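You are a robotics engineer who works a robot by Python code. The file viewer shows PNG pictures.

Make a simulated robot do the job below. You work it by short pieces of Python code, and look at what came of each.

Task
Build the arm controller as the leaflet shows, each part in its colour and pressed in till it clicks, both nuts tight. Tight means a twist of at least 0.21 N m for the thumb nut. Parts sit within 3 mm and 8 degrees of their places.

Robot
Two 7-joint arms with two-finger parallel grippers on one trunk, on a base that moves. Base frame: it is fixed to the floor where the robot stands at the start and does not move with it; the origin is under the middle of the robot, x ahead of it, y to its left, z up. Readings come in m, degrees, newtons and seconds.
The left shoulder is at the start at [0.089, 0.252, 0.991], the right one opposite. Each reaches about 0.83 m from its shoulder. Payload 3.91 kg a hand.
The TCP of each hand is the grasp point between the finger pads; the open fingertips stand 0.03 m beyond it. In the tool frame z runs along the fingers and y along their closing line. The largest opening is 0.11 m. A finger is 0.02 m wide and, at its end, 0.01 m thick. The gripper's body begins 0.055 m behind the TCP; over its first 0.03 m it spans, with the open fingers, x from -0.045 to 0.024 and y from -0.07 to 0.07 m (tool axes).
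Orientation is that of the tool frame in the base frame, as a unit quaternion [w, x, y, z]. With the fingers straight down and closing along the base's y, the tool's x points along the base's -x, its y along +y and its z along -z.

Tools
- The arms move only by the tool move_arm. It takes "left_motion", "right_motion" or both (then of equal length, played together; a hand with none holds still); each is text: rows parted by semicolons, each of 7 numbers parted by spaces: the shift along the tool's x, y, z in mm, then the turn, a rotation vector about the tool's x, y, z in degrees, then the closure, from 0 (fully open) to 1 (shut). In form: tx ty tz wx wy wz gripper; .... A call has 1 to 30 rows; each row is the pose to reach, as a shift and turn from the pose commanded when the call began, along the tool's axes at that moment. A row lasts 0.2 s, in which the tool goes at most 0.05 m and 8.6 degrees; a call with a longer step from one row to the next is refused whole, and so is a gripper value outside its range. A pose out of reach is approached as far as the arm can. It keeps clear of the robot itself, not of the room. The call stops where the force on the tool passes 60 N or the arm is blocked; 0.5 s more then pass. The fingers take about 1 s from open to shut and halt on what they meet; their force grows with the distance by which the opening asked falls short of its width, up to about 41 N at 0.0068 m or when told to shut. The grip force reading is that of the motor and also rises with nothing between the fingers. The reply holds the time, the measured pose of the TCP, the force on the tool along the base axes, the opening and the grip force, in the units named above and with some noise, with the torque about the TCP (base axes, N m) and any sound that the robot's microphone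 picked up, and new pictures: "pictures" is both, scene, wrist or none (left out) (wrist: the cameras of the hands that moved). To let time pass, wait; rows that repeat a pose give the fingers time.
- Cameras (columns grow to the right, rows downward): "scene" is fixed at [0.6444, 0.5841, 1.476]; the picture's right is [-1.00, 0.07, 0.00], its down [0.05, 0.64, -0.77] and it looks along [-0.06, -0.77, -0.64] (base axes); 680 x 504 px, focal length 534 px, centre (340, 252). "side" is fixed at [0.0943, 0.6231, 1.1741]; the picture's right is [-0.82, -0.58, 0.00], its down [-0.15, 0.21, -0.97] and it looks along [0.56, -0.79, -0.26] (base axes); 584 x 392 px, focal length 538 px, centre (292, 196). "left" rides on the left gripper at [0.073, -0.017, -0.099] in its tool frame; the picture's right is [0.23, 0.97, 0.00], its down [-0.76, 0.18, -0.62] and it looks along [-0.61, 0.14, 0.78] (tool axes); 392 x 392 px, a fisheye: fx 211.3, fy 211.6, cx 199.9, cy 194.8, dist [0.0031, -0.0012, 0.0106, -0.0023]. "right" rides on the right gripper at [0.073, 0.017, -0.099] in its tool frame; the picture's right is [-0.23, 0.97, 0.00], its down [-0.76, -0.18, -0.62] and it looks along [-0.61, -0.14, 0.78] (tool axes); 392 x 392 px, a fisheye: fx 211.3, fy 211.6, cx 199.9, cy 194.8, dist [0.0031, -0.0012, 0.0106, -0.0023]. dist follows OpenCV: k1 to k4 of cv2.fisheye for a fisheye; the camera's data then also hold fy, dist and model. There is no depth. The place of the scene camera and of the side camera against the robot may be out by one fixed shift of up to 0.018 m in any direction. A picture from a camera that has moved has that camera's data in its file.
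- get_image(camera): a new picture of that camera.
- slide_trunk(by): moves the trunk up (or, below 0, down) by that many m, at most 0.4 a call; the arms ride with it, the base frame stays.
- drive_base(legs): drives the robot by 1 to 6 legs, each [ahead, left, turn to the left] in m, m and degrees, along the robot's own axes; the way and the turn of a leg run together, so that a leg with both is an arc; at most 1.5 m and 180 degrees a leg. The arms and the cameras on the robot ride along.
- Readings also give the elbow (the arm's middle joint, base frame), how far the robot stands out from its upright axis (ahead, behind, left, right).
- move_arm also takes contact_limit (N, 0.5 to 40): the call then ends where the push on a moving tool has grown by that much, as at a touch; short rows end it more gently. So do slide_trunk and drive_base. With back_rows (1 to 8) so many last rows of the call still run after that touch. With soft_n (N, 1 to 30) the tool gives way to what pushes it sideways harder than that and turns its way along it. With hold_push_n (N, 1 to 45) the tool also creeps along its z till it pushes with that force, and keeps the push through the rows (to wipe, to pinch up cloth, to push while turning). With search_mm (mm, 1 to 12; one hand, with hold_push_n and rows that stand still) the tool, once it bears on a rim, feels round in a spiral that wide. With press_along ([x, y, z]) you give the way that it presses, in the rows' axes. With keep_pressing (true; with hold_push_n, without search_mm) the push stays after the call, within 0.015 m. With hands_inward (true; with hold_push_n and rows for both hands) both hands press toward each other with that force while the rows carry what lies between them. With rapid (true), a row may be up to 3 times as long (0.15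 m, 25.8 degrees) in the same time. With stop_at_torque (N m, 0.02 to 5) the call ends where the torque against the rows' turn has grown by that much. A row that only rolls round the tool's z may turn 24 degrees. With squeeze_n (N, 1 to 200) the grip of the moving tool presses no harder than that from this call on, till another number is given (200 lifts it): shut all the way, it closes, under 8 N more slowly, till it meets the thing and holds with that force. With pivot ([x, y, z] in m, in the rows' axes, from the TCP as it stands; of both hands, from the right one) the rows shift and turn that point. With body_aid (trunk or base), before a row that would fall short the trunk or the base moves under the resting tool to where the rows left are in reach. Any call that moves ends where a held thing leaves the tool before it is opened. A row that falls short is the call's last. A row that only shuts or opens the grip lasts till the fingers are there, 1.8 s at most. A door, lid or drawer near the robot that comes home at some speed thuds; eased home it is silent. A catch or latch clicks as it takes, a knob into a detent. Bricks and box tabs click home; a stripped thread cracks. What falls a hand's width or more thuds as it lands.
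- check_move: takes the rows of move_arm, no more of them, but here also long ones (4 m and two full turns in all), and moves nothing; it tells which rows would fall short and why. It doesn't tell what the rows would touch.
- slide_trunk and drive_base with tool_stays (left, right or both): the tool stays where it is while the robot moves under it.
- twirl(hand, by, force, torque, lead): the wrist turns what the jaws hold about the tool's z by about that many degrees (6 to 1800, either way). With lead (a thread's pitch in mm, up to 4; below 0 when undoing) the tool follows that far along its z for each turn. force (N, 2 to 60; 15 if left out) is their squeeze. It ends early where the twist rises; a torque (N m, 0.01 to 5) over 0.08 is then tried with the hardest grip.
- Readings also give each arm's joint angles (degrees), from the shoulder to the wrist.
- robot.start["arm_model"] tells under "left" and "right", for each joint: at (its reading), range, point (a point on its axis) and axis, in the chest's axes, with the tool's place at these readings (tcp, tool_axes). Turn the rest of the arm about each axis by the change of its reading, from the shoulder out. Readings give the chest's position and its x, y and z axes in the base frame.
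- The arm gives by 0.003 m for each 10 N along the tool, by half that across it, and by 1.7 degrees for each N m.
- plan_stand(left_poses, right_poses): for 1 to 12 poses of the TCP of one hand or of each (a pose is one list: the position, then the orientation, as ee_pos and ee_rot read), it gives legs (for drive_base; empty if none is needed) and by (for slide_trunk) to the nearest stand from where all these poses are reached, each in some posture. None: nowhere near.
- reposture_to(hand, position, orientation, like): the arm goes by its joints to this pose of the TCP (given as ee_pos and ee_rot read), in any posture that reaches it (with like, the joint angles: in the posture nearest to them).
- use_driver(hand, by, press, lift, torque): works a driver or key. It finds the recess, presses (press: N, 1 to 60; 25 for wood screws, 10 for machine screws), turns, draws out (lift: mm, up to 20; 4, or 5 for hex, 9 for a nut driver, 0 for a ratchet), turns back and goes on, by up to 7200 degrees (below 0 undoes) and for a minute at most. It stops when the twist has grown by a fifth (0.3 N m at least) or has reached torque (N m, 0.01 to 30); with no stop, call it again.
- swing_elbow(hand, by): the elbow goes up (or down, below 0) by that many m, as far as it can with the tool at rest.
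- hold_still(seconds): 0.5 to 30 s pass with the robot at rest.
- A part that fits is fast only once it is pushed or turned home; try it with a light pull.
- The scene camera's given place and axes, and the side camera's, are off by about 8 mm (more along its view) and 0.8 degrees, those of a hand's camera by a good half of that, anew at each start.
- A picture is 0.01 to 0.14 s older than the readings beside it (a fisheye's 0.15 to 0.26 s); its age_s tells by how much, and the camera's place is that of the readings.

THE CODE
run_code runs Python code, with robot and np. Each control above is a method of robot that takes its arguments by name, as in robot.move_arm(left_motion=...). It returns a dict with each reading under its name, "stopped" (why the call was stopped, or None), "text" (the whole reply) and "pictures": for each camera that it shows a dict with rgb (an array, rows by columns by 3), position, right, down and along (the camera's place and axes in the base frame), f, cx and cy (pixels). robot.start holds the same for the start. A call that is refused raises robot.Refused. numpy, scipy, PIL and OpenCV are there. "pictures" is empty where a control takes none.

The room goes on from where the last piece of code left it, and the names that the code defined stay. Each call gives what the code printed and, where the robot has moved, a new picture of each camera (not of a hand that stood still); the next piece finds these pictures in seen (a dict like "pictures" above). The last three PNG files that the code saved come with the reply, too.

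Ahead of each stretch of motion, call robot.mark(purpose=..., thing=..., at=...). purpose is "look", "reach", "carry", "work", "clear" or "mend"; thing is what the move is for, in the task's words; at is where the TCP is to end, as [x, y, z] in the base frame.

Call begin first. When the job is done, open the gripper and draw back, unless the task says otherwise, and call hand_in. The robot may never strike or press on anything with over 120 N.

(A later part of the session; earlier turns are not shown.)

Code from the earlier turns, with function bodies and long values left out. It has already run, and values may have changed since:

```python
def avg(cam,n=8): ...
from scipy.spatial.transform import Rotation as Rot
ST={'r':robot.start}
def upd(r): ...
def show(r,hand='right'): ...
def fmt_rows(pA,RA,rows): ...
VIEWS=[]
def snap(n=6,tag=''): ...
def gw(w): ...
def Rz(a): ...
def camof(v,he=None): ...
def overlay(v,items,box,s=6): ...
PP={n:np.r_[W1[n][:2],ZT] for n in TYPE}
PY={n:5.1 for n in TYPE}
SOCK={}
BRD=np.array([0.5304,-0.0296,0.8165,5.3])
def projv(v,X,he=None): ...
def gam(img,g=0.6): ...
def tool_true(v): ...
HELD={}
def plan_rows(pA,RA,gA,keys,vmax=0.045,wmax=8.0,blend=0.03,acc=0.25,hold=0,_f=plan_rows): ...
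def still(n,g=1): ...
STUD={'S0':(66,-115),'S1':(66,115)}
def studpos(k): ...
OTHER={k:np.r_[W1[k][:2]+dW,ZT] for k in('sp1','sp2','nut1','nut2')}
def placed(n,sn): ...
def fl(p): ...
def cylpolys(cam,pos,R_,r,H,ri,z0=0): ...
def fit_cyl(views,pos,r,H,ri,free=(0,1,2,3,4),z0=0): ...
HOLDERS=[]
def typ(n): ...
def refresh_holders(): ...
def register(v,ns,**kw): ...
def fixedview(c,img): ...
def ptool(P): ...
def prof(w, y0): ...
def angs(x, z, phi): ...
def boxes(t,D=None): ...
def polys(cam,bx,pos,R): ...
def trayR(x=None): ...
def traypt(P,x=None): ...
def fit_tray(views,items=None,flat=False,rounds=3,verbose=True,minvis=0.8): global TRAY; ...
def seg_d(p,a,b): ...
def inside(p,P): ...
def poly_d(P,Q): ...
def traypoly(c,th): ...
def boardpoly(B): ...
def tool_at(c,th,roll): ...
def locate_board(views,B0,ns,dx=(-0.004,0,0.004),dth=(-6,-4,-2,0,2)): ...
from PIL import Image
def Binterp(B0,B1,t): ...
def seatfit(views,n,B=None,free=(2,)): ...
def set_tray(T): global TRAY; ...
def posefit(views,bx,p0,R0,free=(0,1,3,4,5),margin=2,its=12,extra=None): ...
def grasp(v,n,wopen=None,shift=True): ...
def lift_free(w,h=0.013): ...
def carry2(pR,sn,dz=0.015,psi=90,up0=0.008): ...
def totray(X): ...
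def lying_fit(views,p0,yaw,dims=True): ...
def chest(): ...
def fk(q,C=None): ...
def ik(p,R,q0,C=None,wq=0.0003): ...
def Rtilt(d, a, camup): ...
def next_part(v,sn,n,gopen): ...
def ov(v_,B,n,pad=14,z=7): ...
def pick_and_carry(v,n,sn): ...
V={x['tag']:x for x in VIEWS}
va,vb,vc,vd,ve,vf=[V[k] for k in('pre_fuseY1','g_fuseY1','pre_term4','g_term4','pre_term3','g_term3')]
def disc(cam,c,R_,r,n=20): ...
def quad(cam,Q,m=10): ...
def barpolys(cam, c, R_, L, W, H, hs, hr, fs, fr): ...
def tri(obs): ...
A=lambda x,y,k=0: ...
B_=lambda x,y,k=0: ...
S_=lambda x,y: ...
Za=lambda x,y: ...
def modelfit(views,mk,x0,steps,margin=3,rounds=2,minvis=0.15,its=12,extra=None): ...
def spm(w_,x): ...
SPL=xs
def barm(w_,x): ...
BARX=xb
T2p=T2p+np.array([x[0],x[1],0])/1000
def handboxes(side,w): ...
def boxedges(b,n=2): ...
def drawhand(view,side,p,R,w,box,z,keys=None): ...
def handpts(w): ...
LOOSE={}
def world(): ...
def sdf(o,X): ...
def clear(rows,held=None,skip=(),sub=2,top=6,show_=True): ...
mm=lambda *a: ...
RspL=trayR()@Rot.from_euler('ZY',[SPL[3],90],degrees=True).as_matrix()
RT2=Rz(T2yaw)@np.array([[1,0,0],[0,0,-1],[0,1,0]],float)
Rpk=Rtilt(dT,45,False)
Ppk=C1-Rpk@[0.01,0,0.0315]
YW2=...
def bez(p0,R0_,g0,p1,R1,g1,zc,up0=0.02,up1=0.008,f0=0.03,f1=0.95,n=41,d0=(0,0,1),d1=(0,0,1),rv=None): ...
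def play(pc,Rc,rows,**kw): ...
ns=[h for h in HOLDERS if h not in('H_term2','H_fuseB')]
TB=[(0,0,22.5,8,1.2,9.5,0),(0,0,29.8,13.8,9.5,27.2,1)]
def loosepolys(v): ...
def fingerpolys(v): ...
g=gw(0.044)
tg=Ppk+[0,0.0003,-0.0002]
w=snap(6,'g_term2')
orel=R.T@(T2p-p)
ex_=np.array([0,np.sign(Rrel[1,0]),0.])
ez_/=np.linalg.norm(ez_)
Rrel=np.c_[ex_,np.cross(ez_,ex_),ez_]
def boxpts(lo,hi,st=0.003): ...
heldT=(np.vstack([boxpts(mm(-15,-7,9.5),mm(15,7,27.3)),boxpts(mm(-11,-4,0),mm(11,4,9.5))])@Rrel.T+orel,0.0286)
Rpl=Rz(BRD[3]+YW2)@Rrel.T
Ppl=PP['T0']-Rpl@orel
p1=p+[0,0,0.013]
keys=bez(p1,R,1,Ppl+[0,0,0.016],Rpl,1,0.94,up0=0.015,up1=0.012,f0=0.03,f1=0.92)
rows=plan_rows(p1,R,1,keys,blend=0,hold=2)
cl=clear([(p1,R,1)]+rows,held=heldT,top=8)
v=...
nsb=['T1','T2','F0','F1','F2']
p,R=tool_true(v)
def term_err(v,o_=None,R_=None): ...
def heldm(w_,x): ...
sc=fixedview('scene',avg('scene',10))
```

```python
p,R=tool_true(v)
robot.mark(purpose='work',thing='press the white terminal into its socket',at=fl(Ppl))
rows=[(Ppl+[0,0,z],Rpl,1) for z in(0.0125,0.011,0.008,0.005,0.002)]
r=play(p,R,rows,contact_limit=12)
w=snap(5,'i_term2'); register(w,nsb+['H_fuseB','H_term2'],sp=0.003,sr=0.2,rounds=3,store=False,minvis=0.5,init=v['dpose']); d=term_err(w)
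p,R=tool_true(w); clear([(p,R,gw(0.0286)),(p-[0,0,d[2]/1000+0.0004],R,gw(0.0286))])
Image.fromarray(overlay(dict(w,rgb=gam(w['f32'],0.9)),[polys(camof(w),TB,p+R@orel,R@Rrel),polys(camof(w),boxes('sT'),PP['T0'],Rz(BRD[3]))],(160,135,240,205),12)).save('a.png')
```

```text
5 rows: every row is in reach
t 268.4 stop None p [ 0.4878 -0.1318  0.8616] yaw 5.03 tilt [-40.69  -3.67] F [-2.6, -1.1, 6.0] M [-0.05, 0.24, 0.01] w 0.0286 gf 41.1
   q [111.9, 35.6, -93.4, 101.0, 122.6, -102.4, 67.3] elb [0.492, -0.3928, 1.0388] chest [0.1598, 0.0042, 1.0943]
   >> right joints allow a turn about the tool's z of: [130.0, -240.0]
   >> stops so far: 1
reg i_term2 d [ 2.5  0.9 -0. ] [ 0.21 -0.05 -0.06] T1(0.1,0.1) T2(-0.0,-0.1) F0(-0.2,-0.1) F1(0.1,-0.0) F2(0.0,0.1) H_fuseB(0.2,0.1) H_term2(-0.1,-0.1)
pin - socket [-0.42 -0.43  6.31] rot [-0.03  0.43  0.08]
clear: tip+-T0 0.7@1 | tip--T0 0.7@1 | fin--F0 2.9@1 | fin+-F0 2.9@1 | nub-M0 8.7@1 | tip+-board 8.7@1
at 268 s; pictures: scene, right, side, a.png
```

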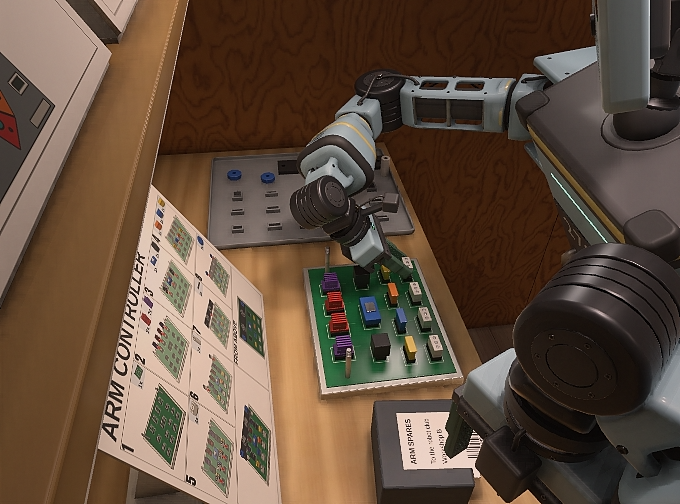

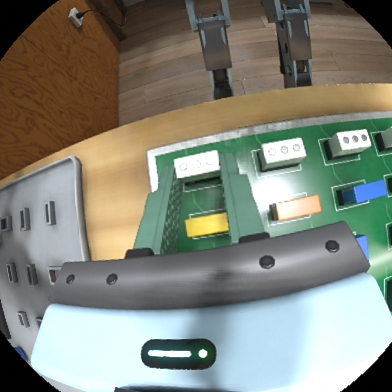

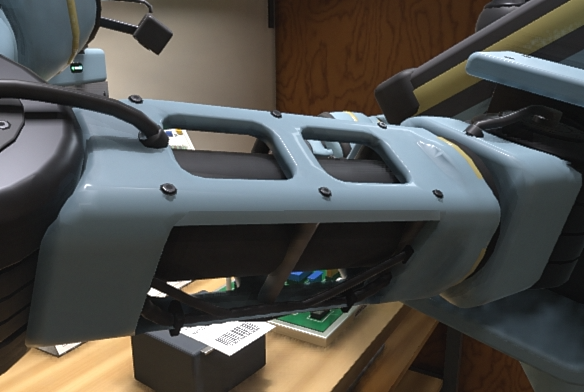

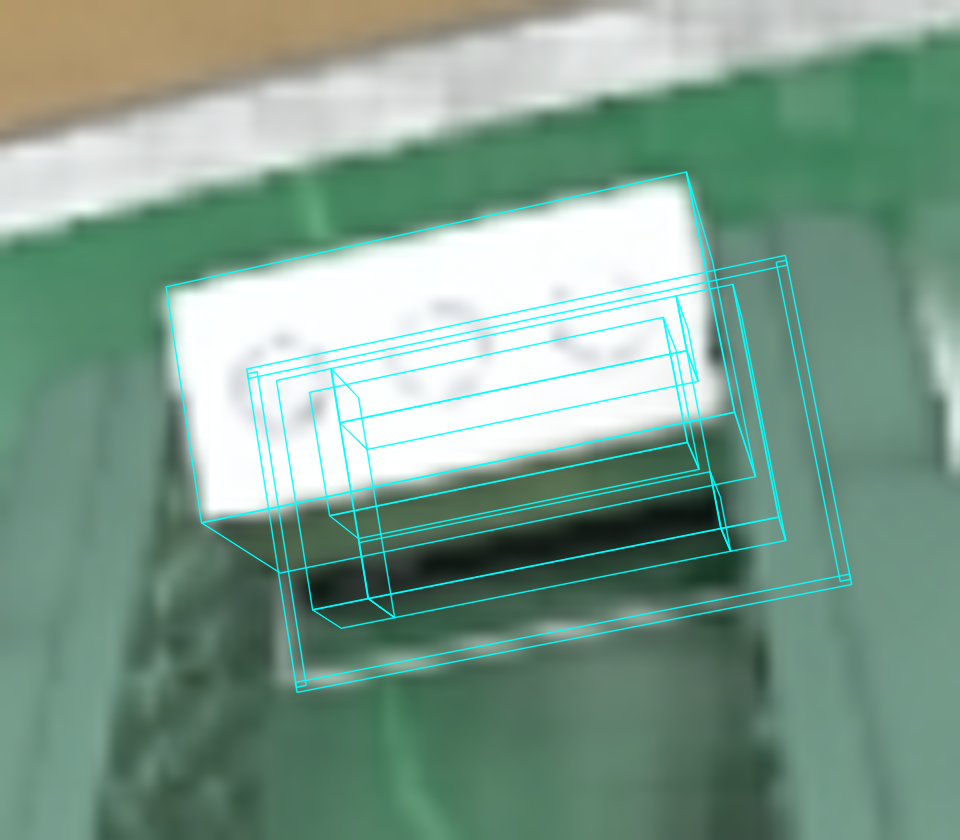

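```python
dn=Rz(BRD[3])@np.array([-0.2,0,-0.98]); pa=Rpl.T@dn/np.linalg.norm(dn)
r=upd(robot.move_arm(right_motion=still(6),hold_push_n=25,press_along=[float(a) for a in pa],pictures='none')); show(r)
w=snap(5,'p_term2'); register(w,nsb+['H_fuseB','H_term2'],sp=0.003,sr=0.2,rounds=3,store=False,minvis=0.5,init=v['dpose']); d=term_err(w)
p,R=tool_true(w); clear([(p,R,gw(0.0286))])
Image.fromarray(overlay(dict(w,rgb=gam(w['f32'],0.9)),[polys(camof(w),boxes('sT+term'),PP['T0'],Rz(BRD[3])),polys(camof(w),boxes('sF+fuse'),PP['F0'],Rz(BRD[3]))],(160,135,260,255),9)).save('a.png')
```

```text
t 269.8 stop None p [ 0.4871 -0.1316  0.8564] yaw 5.34 tilt [-41.    -3.82] F [0.0, -0.1, 26.8] M [-0.04, 0.59, 0.0] w 0.0286 gf 41.2
   q [111.1, 35.3, -93.4, 100.2, 122.2, -102.5, 66.5] elb [0.4921, -0.3936, 1.0329] chest [0.1594, 0.0043, 1.0944]
   >> right joints allow a turn about the tool's z of: [130.0, -240.0]
   >> heard: snap
   >> stops so far: 1
reg p_term2 d [2.3 1.1 0. ] [0.17 0.01 0.04] T1(0.0,0.0) T2(0.0,-0.2) F0(0.1,0.2) F1(-0.1,-0.0) F2(0.0,-0.0) H_fuseB(0.1,0.1) H_term2(-0.0,-0.2)
pin - socket [-0.5   0.1  -0.08] rot [0.2  0.98 0.21]
clear: tip+-T0 0.8@0 | tip--T0 0.9@0 | fin--F0 2.7@0 | fin+-F0 2.9@0 | nub-M0 8.1@0 | tip--board 8.9@0
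at 270 s; pictures: scene, right, side, a.png
```

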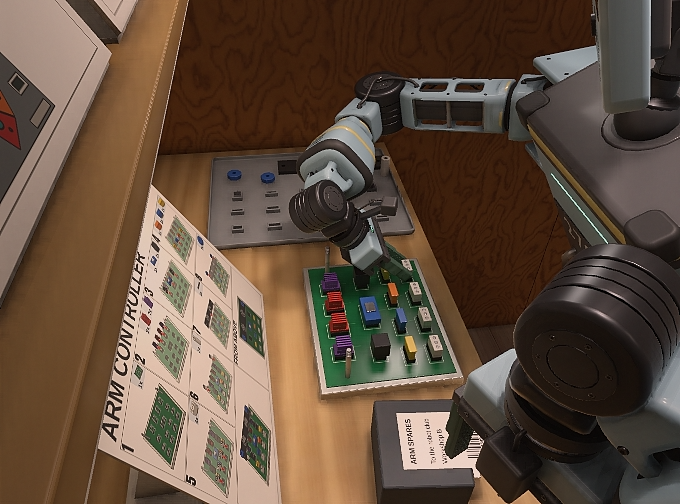

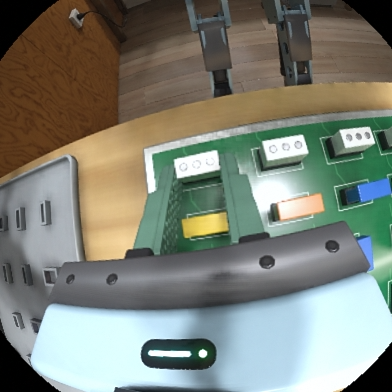

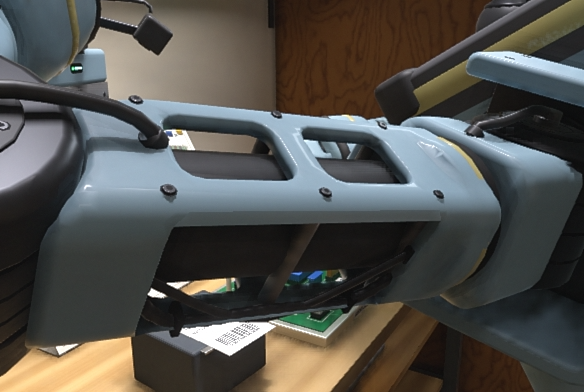

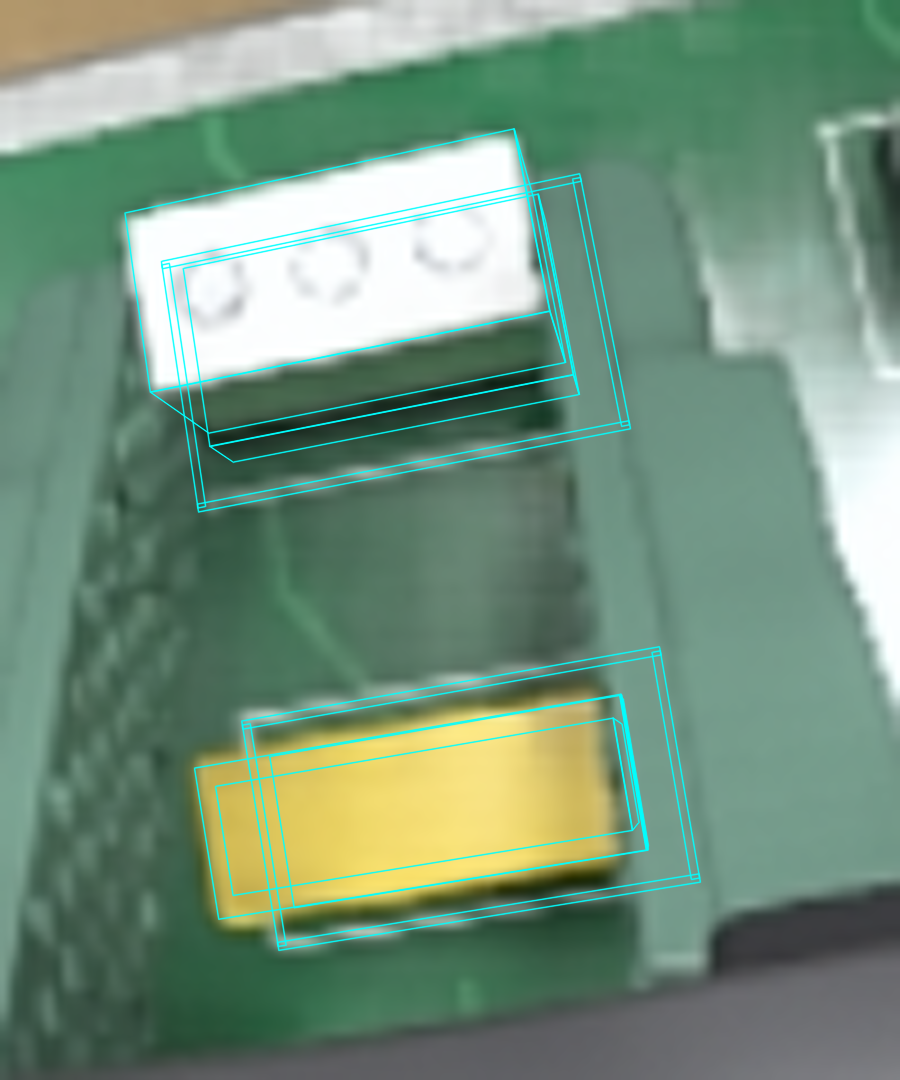

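```python
wT0=w; placed('term2','T0')
V={x['tag']:x for x in VIEWS}; print(STUD)
def studm(k):
    def f(w_,x):
        c=camof(w_); b=BRD[:3]+Rz(BRD[3])@mm(x[0],x[1],0); a=cylpolys(c,b,np.eye(3),x[2],x[3]-10,0.01); t=cylpolys(c,b,np.eye(3),x[2],x[3],0.01,x[3]-10)
        return [(('a',k_[1]//2),q) for k_,q in a[:-2]]+[(('t',k_[1]//2),q) for k_,q in t[:-2]]+[t[-2]]
    return f
vs0=[V[k] for k in('b_restored','pre_F1','h_fuseY1','pre_M1b')]; vs1=[V[k] for k in('h_term4','h_term3')]
sc=fixedview('scene',avg('scene',10))
x0=modelfit(vs0,studm('S0'),[66,-115,3,60],[0.2,0.2,0.1,0.3],minvis=0.5)
x1=modelfit(vs1+[sc],studm('S1'),[66,115,3,60],[0.2,0.2,0.1,0.3],minvis=0.5)
def crop(w_,pl,z=6,h=45,g=0.8):
    U=np.vstack([q for _,q in pl]); c=np.clip(((U.min(0)+U.max(0))/2).astype(int),h,[w_['rgb'].shape[1]-h,w_['rgb'].shape[0]-h]); b=(c[0]-h,c[1]-h,c[0]+h,c[1]+h)
    q=dict(w_,rgb=gam(w_['f32'],g)); return np.vstack([overlay(q,[pl],b,z),overlay(q,[],b,z)])
Image.fromarray(np.hstack([crop(w_,studm('S0')(w_,x0),5) for w_ in (vs0[0],vs0[2],vs0[3])])).save('a.png')
Image.fromarray(np.hstack([crop(w_,studm('S1')(w_,x1),8,30) for w_ in vs1+[sc]])).save('b.png')
vv=[V[k] for k in('pre_fuseY1','pre_term4','g_term4','pre_term2')]
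sp1,dm=fit_cyl(vv,OTHER['sp1'],10,46.5,4.6); print(totray(sp1))
```

```text
{'S0': (66, -115), 'S1': (66, 115)}
fit [  65.74 -115.08    3.39   60.9 ] rms 9.6 ['b_restored', 'pre_F1', 'h_fuseY1', 'pre_M1b']
fit [ 66.3  114.81   3.65  60.94] rms 9.7 ['h_term4', 'scene_now']
['pre_fuseY1', 'pre_term4', 'g_term4', 'pre_term2'] [ 0.44  1.74  9.46 46.07  4.69] rms 7.7
[ -43.3365 -172.5732    0.    ]
at 270 s; pictures: a.png, b.png
```

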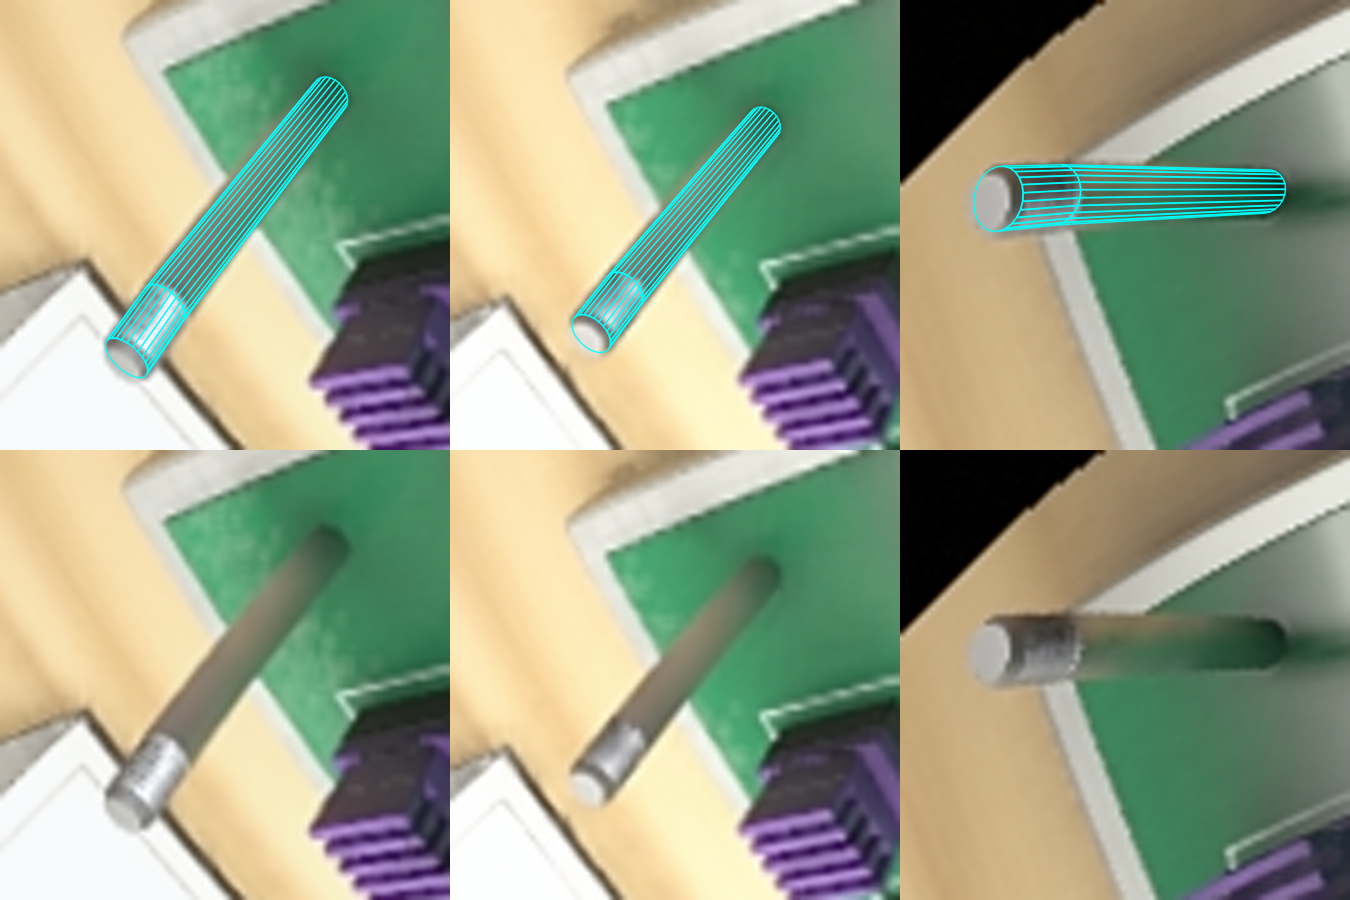

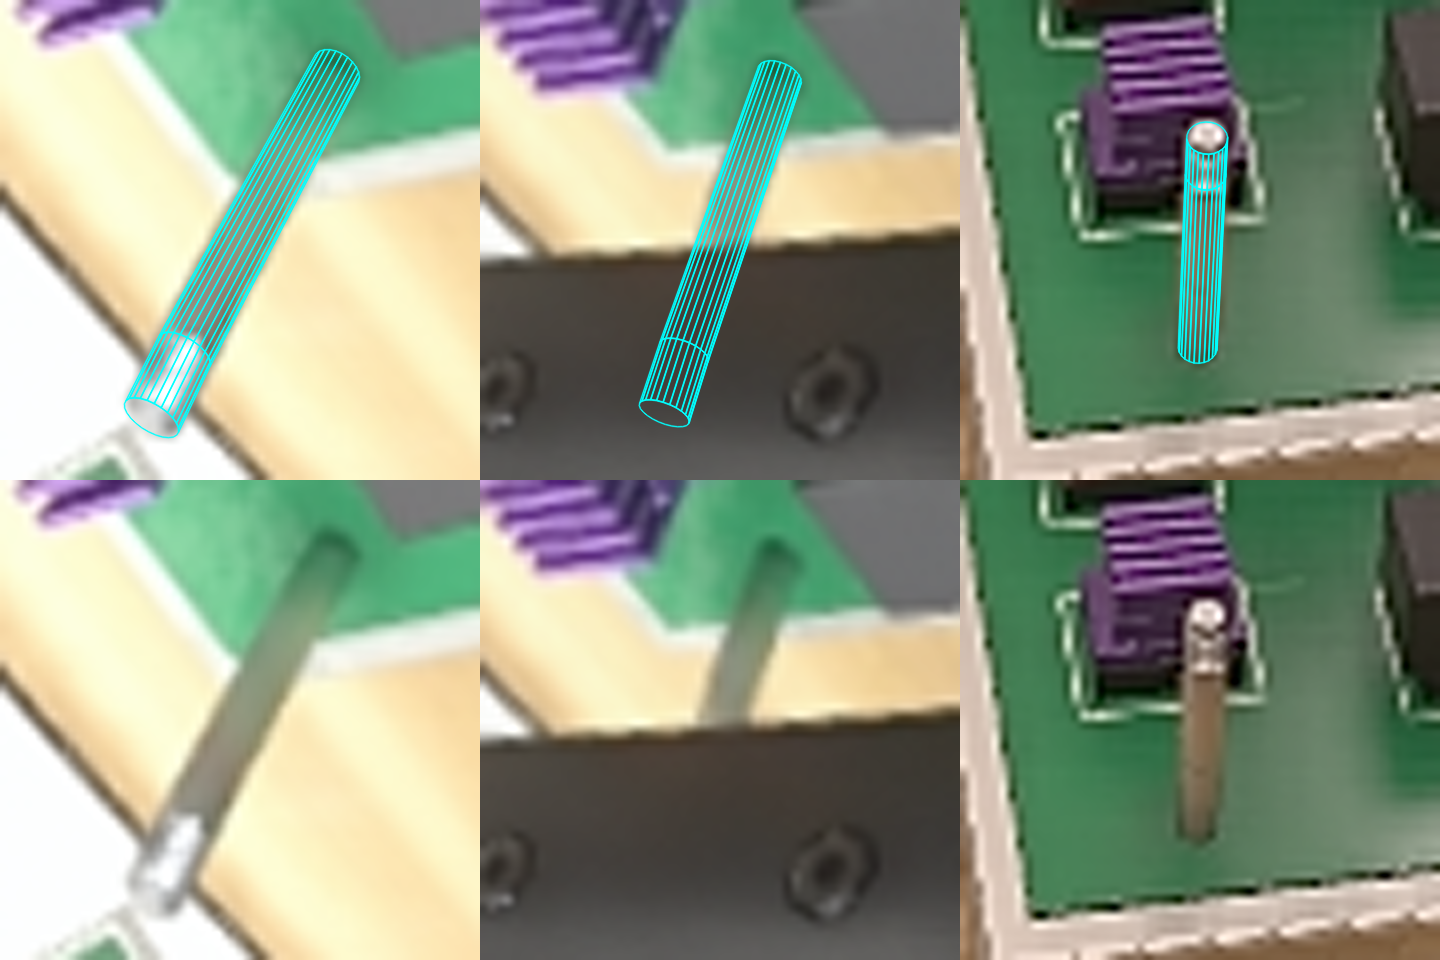

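```python
SPR,SPH=9.55,46.3
OTHER['sp1']=sp1; LOOSE['sp1']=('c',sp1+[0,0,SPH/2000],np.eye(3),mm(SPR,SPH/2))
spL=traypt((SPL[0],SPL[1],SPR)); LOOSE['sp2']=('c',spL,RspL,mm(SPR,SPH/2))
def plan_sp2(spL,ax,a=10,e=0.0064,s=0.009):
    Rk=Rtilt(-ax,a,False); G=spL+ax*s; Pk=G-Rk[:,2]*(0.0315-e)
    return Pk,Rk,Rk.T@(spL-ax*SPH/2000-Pk),Rk.T@ax
Pk,Rk,ob,ab=plan_sp2(spL,RspL[:,2]); print(Pk,ob*1000,ab)
q0=ST['r']['right_joint angles']; qk=ik(Pk,Rk,[107,80,-78,115,87,-95,100]); print(qk)
clear([(Pk+[0,0,0.03],Rk,gw(0.036)),(Pk,Rk,gw(0.036))])
def cylpts(o,a,r,H,n=12):
    u=np.cross(a,[0,1,0]); u/=np.linalg.norm(u); v_=np.cross(a,u)
    return np.array([o+a*h+r*(np.cos(t)*u+np.sin(t)*v_) for h in np.linspace(0,H,10) for t in np.linspace(0,2*np.pi,n,endpoint=False)])
heldS=(cylpts(ob,ab,SPR/1000,SPH/1000),0.018)
S0=studpos('S0').copy(); S0[2]=BRD[2]; S1=studpos('S1').copy(); S1[2]=BRD[2]; print(S0,S1)
for az in(112,95,80,65):
    Rp=Rtilt((np.cos(np.radians(az)),np.sin(np.radians(az))),80,True); print(az,(Rp@ab).round(3)); Pp=S0-Rp@ob
    print(ik(Pp,Rp,qk[0]),ik(Pp+[0,0,0.07],Rp,qk[0])[:3]); clear([(Pp+[0,0,0.07],Rp,1),(Pp,Rp,1)],held=heldS,skip=('S0',))
```

```text
[ 0.5193 -0.4819  0.8366] [-31.6616   0.      30.6828] [ 0.9848  0.     -0.1736]
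(array([102.,  93., -83., 119.,  75., -81.,  99.]), np.float64(0.0), np.float64(0.0), array([ 0.231, -0.578,  1.083]), array([ 0.51, -0.46,  0.97]))
clear: tip+-tray 1.5@1 | tip--tray 1.5@1 | tip+-table 3.8@1 | tip--table 3.8@1 | tip+-sp2 8.5@1 | tip--sp2 8.5@1
[ 0.6079 -0.1449  0.8186] [0.5877 0.0843 0.8186]
112 [ 0. -0.  1.]
(array([ 80.,  47., -58.,  77., 145., -83.,  85.]), np.float64(0.0), np.float64(0.0), array([ 0.405, -0.458,  0.935]), array([ 0.667, -0.291,  0.879])) (array([ 86.,  51., -58.,  83., 148., -82.,  92.]), np.float64(0.0), np.float64(0.0))
clear: held-board 0.0@1 | nub-rim3 10.9@1 | wrist-rim3 15.8@1 | held-table 18.6@1 | nub-table 19.3@1 | wrist-H_ctrl 20.1@1
95 [ 0. -0.  1.]
(array([ 71.,  57., -55.,  92., 147., -61.,  87.]), np.float64(0.0), np.float64(0.0), array([ 0.358, -0.499,  0.941]), array([ 0.622, -0.302,  0.879])) (array([ 79.,  61., -56.,  99., 150., -59.,  95.]), np.float64(0.0), np.float64(0.0))
clear: held-board 0.0@1 | nub-rim3 11.0@1 | held-table 18.6@1 | nub-table 19.3@1 | nub-tray 21.0@1 | tip+-board 21.2@1
80 [ 0. -0.  1.]
(array([ 61.,  62., -49., 105., 146., -41.,  90.]), np.float64(0.0), np.float64(0.0), array([ 0.319, -0.522,  0.943]), array([ 0.581, -0.3  ,  0.879])) (array([ 72.,  68., -53., 111., 149., -38.,  97.]), np.float64(0.0), np.float64(0.0))
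clear: held-board 0.0@1 | nub-rim3 10.9@1 | wrist-rim3 15.8@1 | held-table 18.6@1 | nub-table 19.3@1 | wrist-H_ctrl 20.1@1
65 [-0. -0.  1.]
(array([ 46.,  63., -38., 116., 134., -21., 102.]), np.float64(0.0), np.float64(0.0), array([ 0.281, -0.53 ,  0.931]), array([ 0.541, -0.288,  0.879])) (array([ 63.,  72., -48., 123., 138., -17., 110.]), np.float64(0.0), np.float64(0.0))
clear: held-board 0.0@1 | nub-rim3 11.9@1 | wrist-rim3 15.8@1 | tip--D0 16.6@1 | held-table 18.6@1 | nub-table 19.3@1
at 270 s; pictures: none, as the robot has not moved
```

```python
p,R=tool_true(wT0); go=gw(0.038); hov=Pk+[0,0,0.026]; dnn=dn/np.linalg.norm(dn)
keys=bez(p,Rpl,go,hov,Rk,gw(0.036),0.91,up0=0.022,up1=0.008,f0=0.02,f1=0.97)
rows=[(p+[0,0,0.0005],Rpl,1)]+[(p+[0,0,0.001],Rpl,go)]*2+plan_rows(p+[0,0,0.001],Rpl,go,keys,blend=0,hold=2)
cl=clear(rows[2:],top=8); cl=clear(rows[4:],top=8)
if cl>0.004:
    robot.mark(purpose='reach',thing='white spacer (lying on its side)',at=fl(Pk))
    r=play(p+dnn*0.011,Rpl,rows)
    v=snap(6,'pre_sp2'); refresh_holders()
    register(v,[h for h in HOLDERS],sp=0.003,sr=0.2,rounds=3,store=False); p,R=tool_true(v); print((p-hov)*1000,np.degrees(Rot.from_matrix(R@Rk.T).as_rotvec()))
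    Image.fromarray(overlay(dict(v,rgb=gam(v['f32'],0.8)),[polys(camof(v),boxes(typ(k)),PP[k],Rz(PY[k])) for k in HOLDERS]+[spm(v,SPL),barm(v,BARX)],(0,0,392,280),3.5)).save('a.png')
```

```text
clear: tip+-T0 2.4@1.5 | tip--T0 4.2@0 | fin+-F0 5.2@0 | fin--F0 5.5@0 | fin+-F1 8.9@0 | fin+-T0 9.0@0 | fin--T0 9.2@0 | tip+-board 9.7@0
clear: tip+-T0 9.9@0 | tip--T0 14.7@0 | tip+-sp2 15.9@14 | tip--sp2 15.9@14 | fin--sp1 20.3@14 | tip+-F0 22.7@1.5 | fin+-F0 23.8@0 | tip+-T1 24.4@0
21 rows: every row is in reach
t 274.4 stop None p [ 0.516  -0.4823  0.8649] yaw -67.18 tilt [ 3.63 -9.39] F [-0.7, -0.6, 0.9] M [0.0, 0.0, -0.02] w 0.0365 gf 0.1
   q [116.1, 94.2, -91.1, 120.2, 77.3, -86.4, 98.1] elb [0.2226, -0.5794, 1.0815] chest [0.1612, 0.0043, 1.0923]
   >> right joints allow a turn about the tool's z of: [70.0, -270.0]
   >> stops so far: 1
reg pre_sp2 d [ 2.6  0.6 -1.3] [-0.11 -0.08 -0.09] H_fuseY1(-0.4,-0.3) H_term2(0.1,-0.1) H_term4(0.1,0.5) H_rel2(-0.0,-0.0) H_pur1(-0.0,0.1) H_pur2(0.1,-0.0)
[-2.1564  0.4371  2.3967] [-0.5035  0.1093  0.0461]
at 274 s; pictures: scene, right, side, a.png
```

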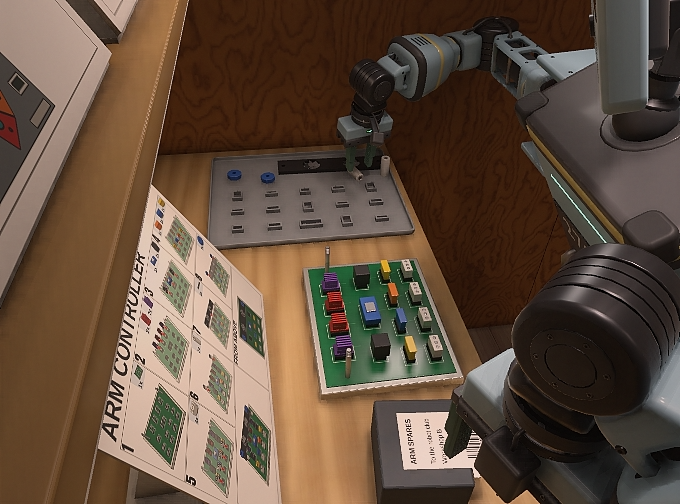

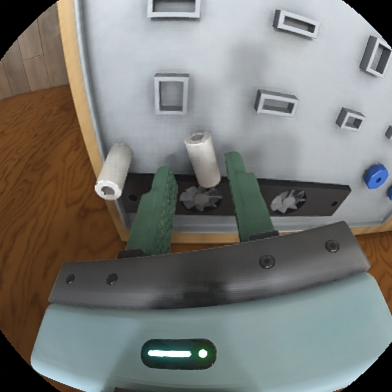

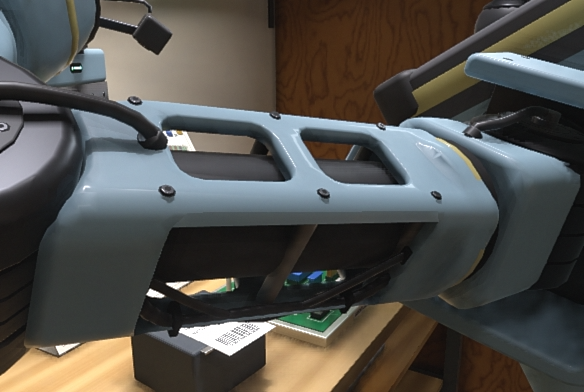

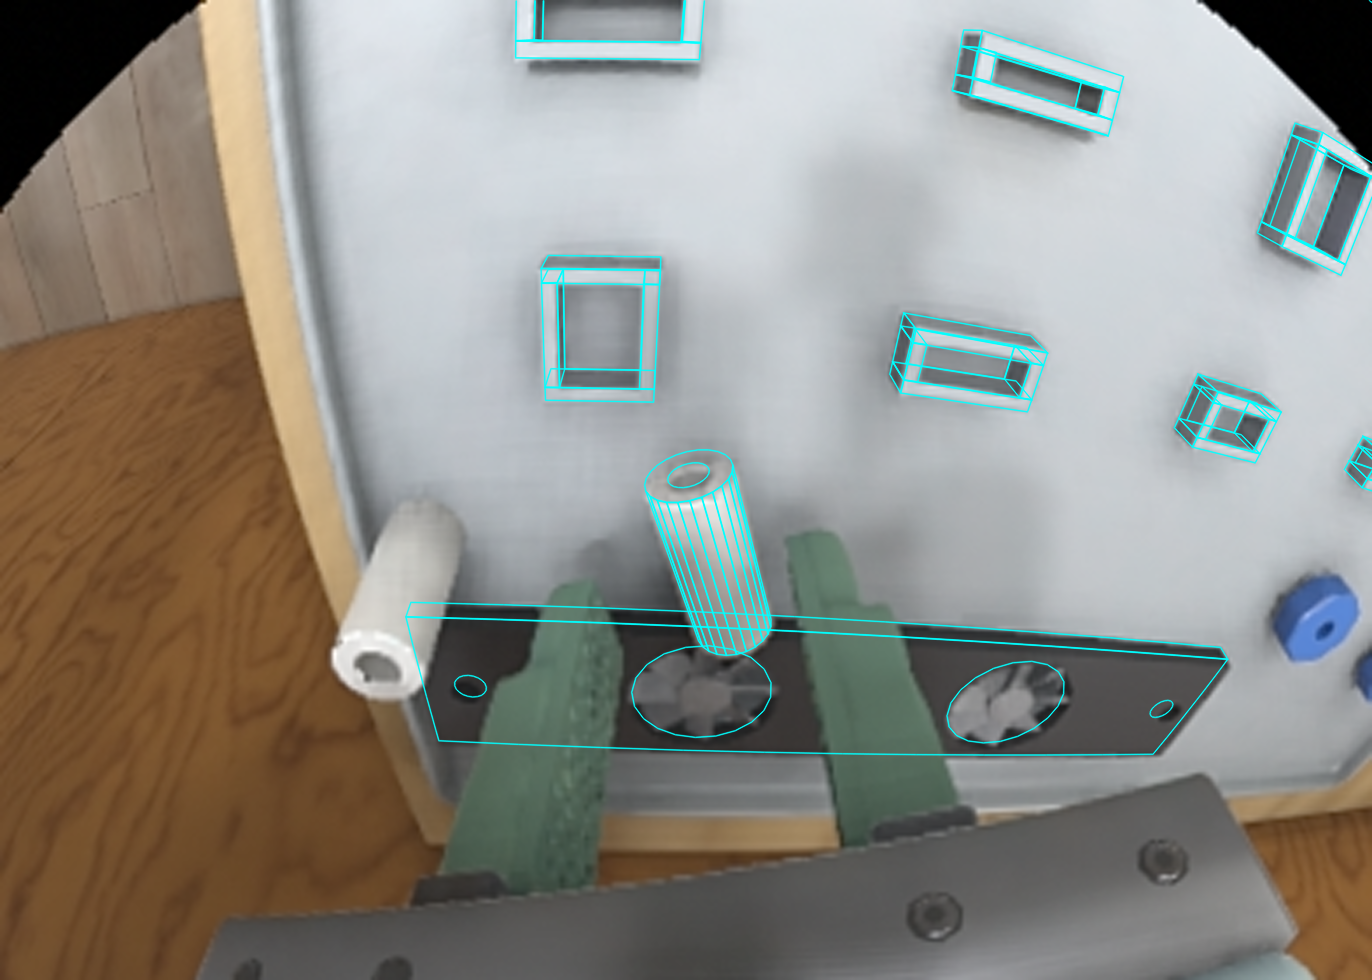

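```python
SPL2=modelfit([va,vb,vc,vd,v],lambda w_,x:spm(w_,[x[0],x[1],x[3],x[2],0,x[3],x[4]]),[SPL[0],SPL[1],SPL[3],9.55,46.5],[0.3,0.3,0.5,0.2,0.3])
RspL=trayR()@Rot.from_euler('ZY',[SPL2[2],90],degrees=True).as_matrix(); spL=traypt((SPL2[0],SPL2[1],SPR)); LOOSE['sp2']=('c',spL,RspL,mm(SPR,SPH/2))
Pk,Rk,ob,ab=plan_sp2(spL,RspL[:,2])
g=gw(0.036); p,R=tool_true(v)
rows=[(Pk+[0,0,z],Rk,g) for z in(0.021,0.013,0.006,0.002,0.0005,0.0005)]
r=play(p,R,rows,contact_limit=5)
w=snap(4,'a_sp2'); register(w,HOLDERS,sp=0.003,sr=0.2,rounds=2,store=False,init=v['dpose']); p,R=tool_true(w); e=(p-Pk)*1000; print(e,np.degrees(Rot.from_matrix(R@Rk.T).as_rotvec()))
if r['stopped'] is None and np.abs(e).max()<3:
    rows=([(Pk,Rk,g)] if np.abs(e).max()>0.7 else [])+[(Pk,Rk,1)]
    r=play(p,R,rows)
    w=snap(6,'g_sp2'); register(w,HOLDERS,sp=0.003,sr=0.2,rounds=2,store=False,init=v['dpose']); p,R=tool_true(w); print((p-Pk)*1000,np.degrees(Rot.from_matrix(R@Rk.T).as_rotvec()))
    Image.fromarray(crop(w,cylpolys(camof(w),spL-RspL[:,2]*SPH/2000,RspL,SPR,SPH,4.65),7,45)).save('a.png')
```

```text
fit [  25.95 -172.97  107.92    9.61   46.19] rms 9.8 ['pre_fuseY1', 'g_fuseY1', 'pre_term4', 'g_term4', 'pre_sp2']
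6 rows: every row is in reach
t 276.2 stop None p [ 0.5192 -0.4835  0.837 ] yaw -67.26 tilt [ 3.68 -8.89] F [-0.1, 0.0, 0.5] M [-0.01, 0.03, 0.01] w 0.0365 gf 0.1
   q [113.0, 93.1, -93.1, 118.7, 75.3, -81.5, 98.8] elb [0.2316, -0.5768, 1.0795] chest [0.1612, 0.0043, 1.0923]
   >> right joints allow a turn about the tool's z of: [70.0, -270.0]
   >> stops so far: 1
reg a_sp2 d [ 2.8  0.9 -0.1] [-0.12 -0.12  0.02] H_fuseY1(-0.2,-0.2) H_term4(0.1,0.6) H_rel2(-0.1,0.0) H_pur2(0.1,-0.2)
[ 0.932  -0.1461  0.103 ] [0.0986 0.0186 0.1239]
2 rows: every row is in reach
t 276.9 stop None p [ 0.5181 -0.4829  0.8364] yaw -67.84 tilt [ 3.51 -9.1 ] F [-0.2, 0.1, 0.6] M [0.0, 0.01, 0.01] w 0.0176 gf 40.5
   q [112.9, 93.3, -93.1, 118.9, 75.3, -81.5, 99.3] elb [0.2284, -0.5779, 1.0797] chest [0.1612, 0.0043, 1.0923]
   >> right joints allow a turn about the tool's z of: [70.0, -270.0]
   >> stops so far: 1
reg g_sp2 d [ 1.5  0.2 -0.1] [-0.14 -0.17  0.  ] H_fuseY1(-0.2,-0.2) H_term4(0.1,0.6) H_rel2(-0.0,0.0) H_pur2(0.1,-0.2)
[-0.0617 -0.0756  0.0684] [ 0.0979  0.0164 -0.4244]
at 277 s; pictures: scene, right, side, a.png
```

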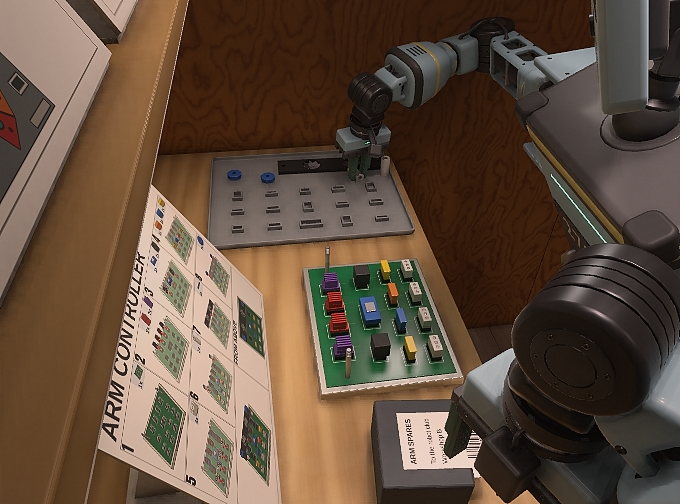

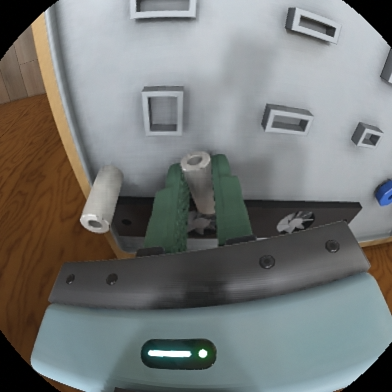

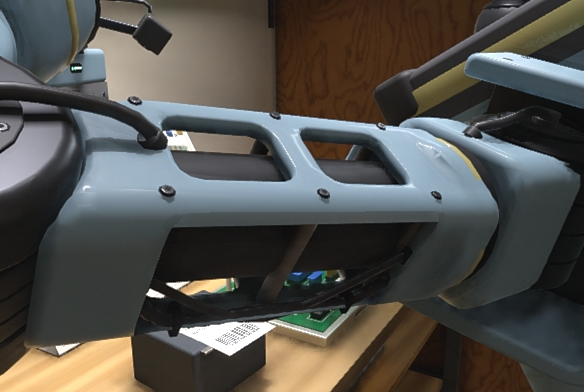

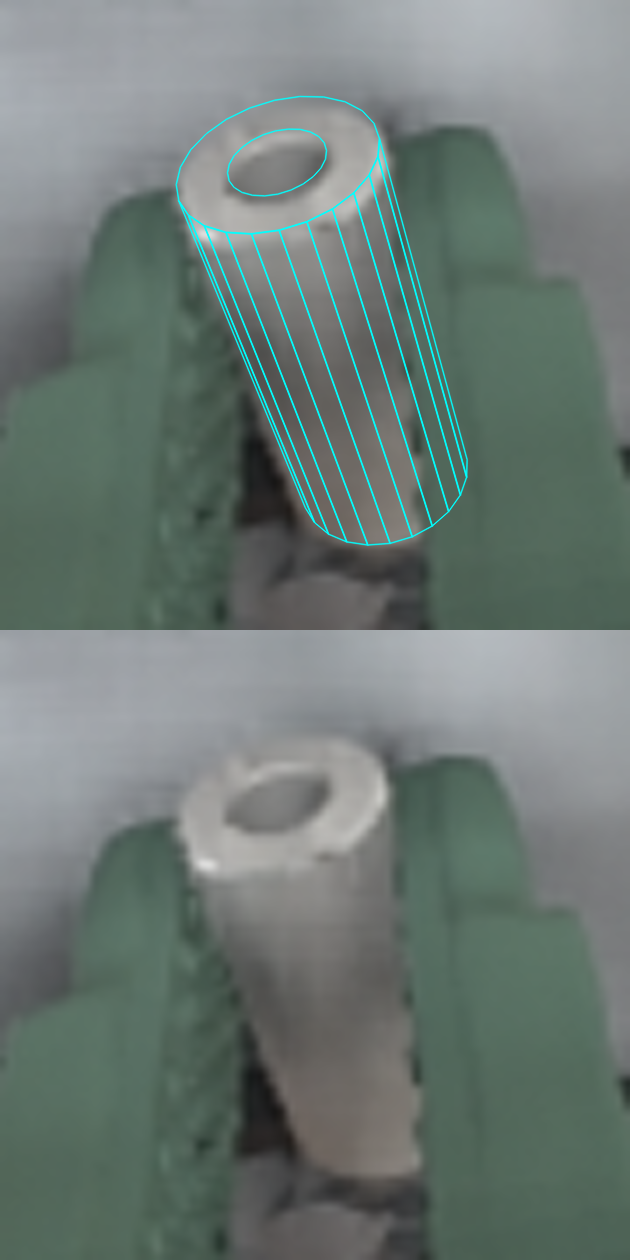

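```python
ob=R.T@(spL-RspL[:,2]*SPH/2000-p); ab=R.T@RspL[:,2]; ob[1]=0.00025; ab[1]=0; ab/=np.linalg.norm(ab); print(ob*1000,ab)
heldS=(cylpts(ob,ab,SPR/1000,SPH/1000),0.0176); LOOSE.pop('sp2')
def upright(ab,az):
    b=np.degrees(np.arctan2(ab[0],-ab[2])); return Rtilt((np.cos(np.radians(az)),np.sin(np.radians(az))),b,True)
Rp=upright(ab,85); print(Rp@ab); Pp=S0-Rp@ob; hov=Pp+[0,0,0.069]
keys=bez(p,R,1,hov,Rp,1,0.94,up0=0.022,up1=0.006,f0=0.02,f1=0.95)
rows=plan_rows(p,R,1,keys,blend=0,hold=2); cl=clear(rows[1:],held=heldS,top=8)
if cl>0.004:
    robot.mark(purpose='carry',thing='white spacer',at=fl(Pp))
    r=play(p,R,rows)
    v=snap(6,'h_sp2'); sc=fixedview('scene',avg('scene',10))
    Image.fromarray(overlay(dict(v,rgb=gam(v['f32'],0.7)),[polys(camof(v),boxes(typ(k)),PP[k],Rz(PY[k])) for k in SOCK],(0,0,392,280),3.5)).save('a.png')
```

```text
[-31.6547   0.25    30.6886] [ 0.9851  0.     -0.172 ]
[-0. -0.  1.]
clear: held-S0 9.5@14 | held-bar 23.9@0 | held-H_pur2 28.6@0 | tip+-S0 28.9@14 | tip--S0 29.0@14 | held-tray 31.1@0 | fin--sp1 31.2@0 | tip--tray 33.2@0
18 rows: every row is in reach
t 280.7 stop None p [ 0.6034 -0.1686  0.9252] yaw -94.56 tilt [ 4.46 56.26] F [-0.2, -0.2, -0.4] M [0.01, -0.01, 0.05] w 0.0174 gf 41.4
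   q [91.9, 69.3, -77.0, 107.6, 162.8, -42.3, 85.5] elb [0.3457, -0.5377, 1.0228] chest [0.1614, 0.0039, 1.0956]
   >> right joints allow a turn about the tool's z of: [80.0, -290.0]
   >> stops so far: 1
at 281 s; pictures: scene, right, side, a.png
```

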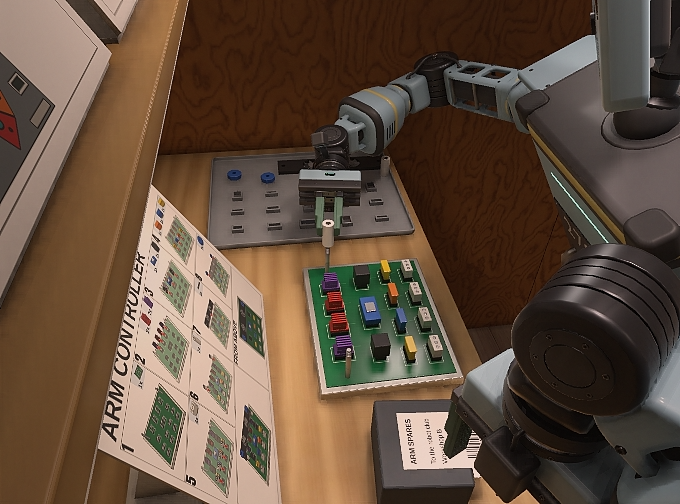

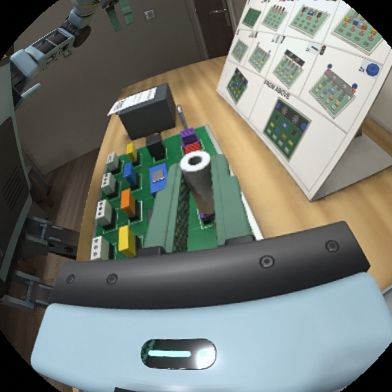

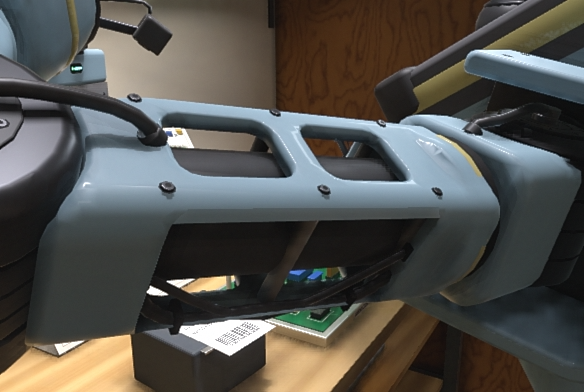

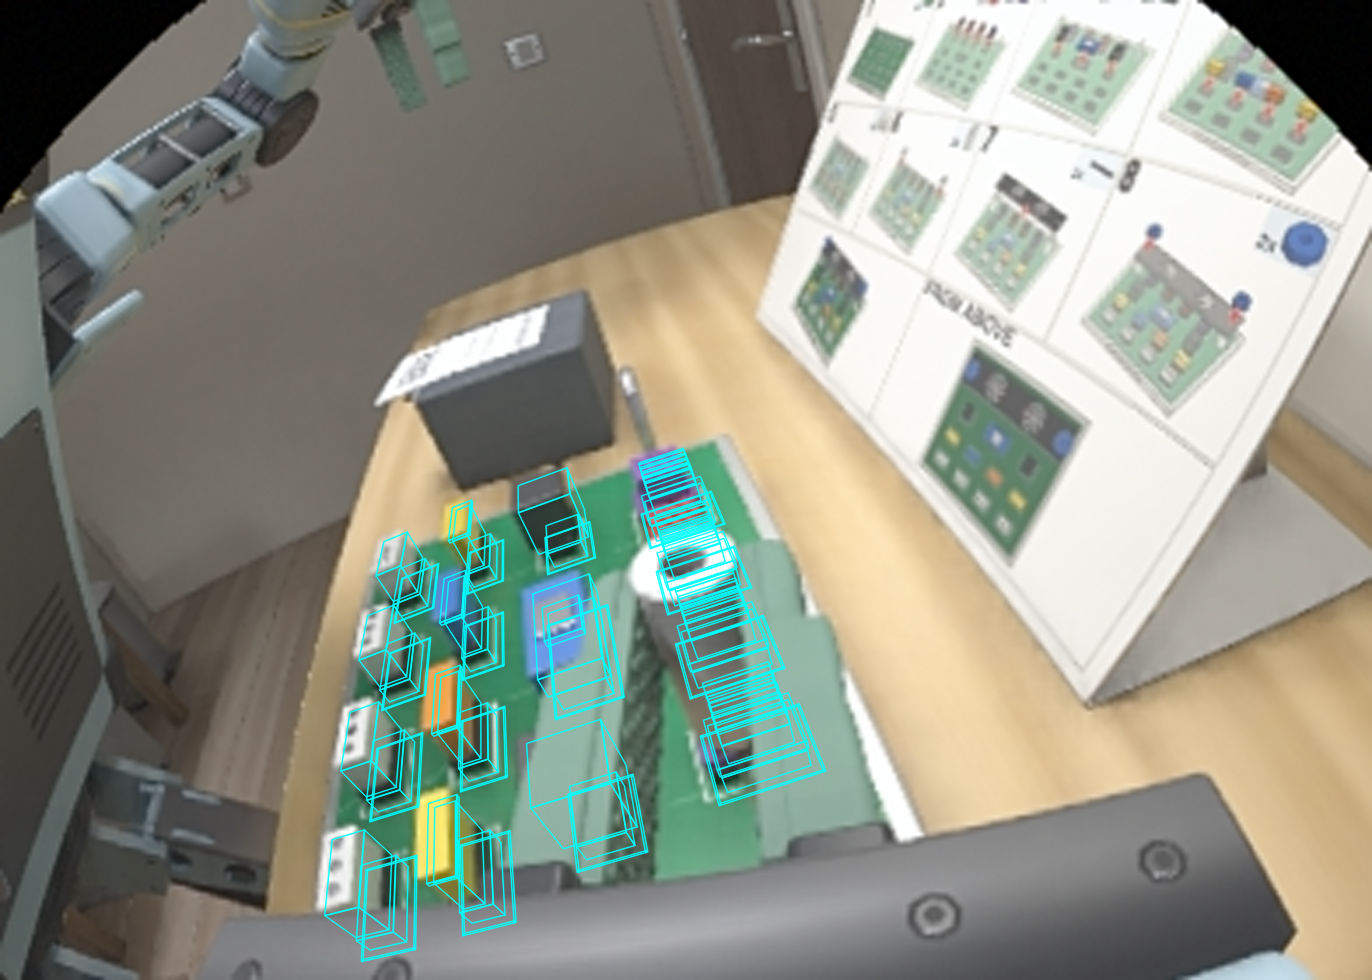

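```python
nsb=['T0','T1','T2','T3','F0','F1','F2','F3','M1','M2']
register(v,nsb,sp=0.003,sr=0.2,rounds=3,store=False,minvis=0.5)
p,R=tool_true(v); print((p-hov)*1000,np.degrees(Rot.from_matrix(R@Rp.T).as_rotvec()))
bot=p+R@ob; ax=R@ab; print('model bottom - stud',(bot-S0)*1000,np.degrees(ax))
def frame(ax):
    u=np.cross([0,1,0],ax); u/=np.linalg.norm(u); return np.c_[u,np.cross(ax,u),ax]
def sph(w_,x):
    a=ax+np.radians([x[3],x[4],0]); a/=np.linalg.norm(a); return cylpolys(camof(w_),bot+x[:3]/1000,frame(a),SPR,SPH,4.65)
stp=lambda w_,k:studm(k)(w_,[*STUD[k],3.7,61.3])
Image.fromarray(np.hstack([crop(v,sph(v,np.zeros(5))+stp(v,'S0'),5,55),crop(sc,sph(sc,np.zeros(5))+stp(sc,'S0'),11,25)])).save('a.png')
sd=fixedview('side',avg('side',6)); print(projv(sd,bot))
```

```text
reg h_sp2 d [ 3.7 -2.4 -1. ] [0.01 0.   0.01] T1(0.0,-0.1) T2(-0.1,-0.1) T3(-0.1,-0.1) F1(0.1,0.1) F2(0.1,0.2) F3(-0.1,0.1) M2(0.1,-0.1)
[-0.2301  0.0969  1.2367] [-0.0296  0.1243  0.5071]
model bottom - stud [-0.5276  0.0981 70.219 ] [ 0.1242  0.0301 57.2956]
[[304.5367 215.3033]]
at 281 s; pictures: a.png
```

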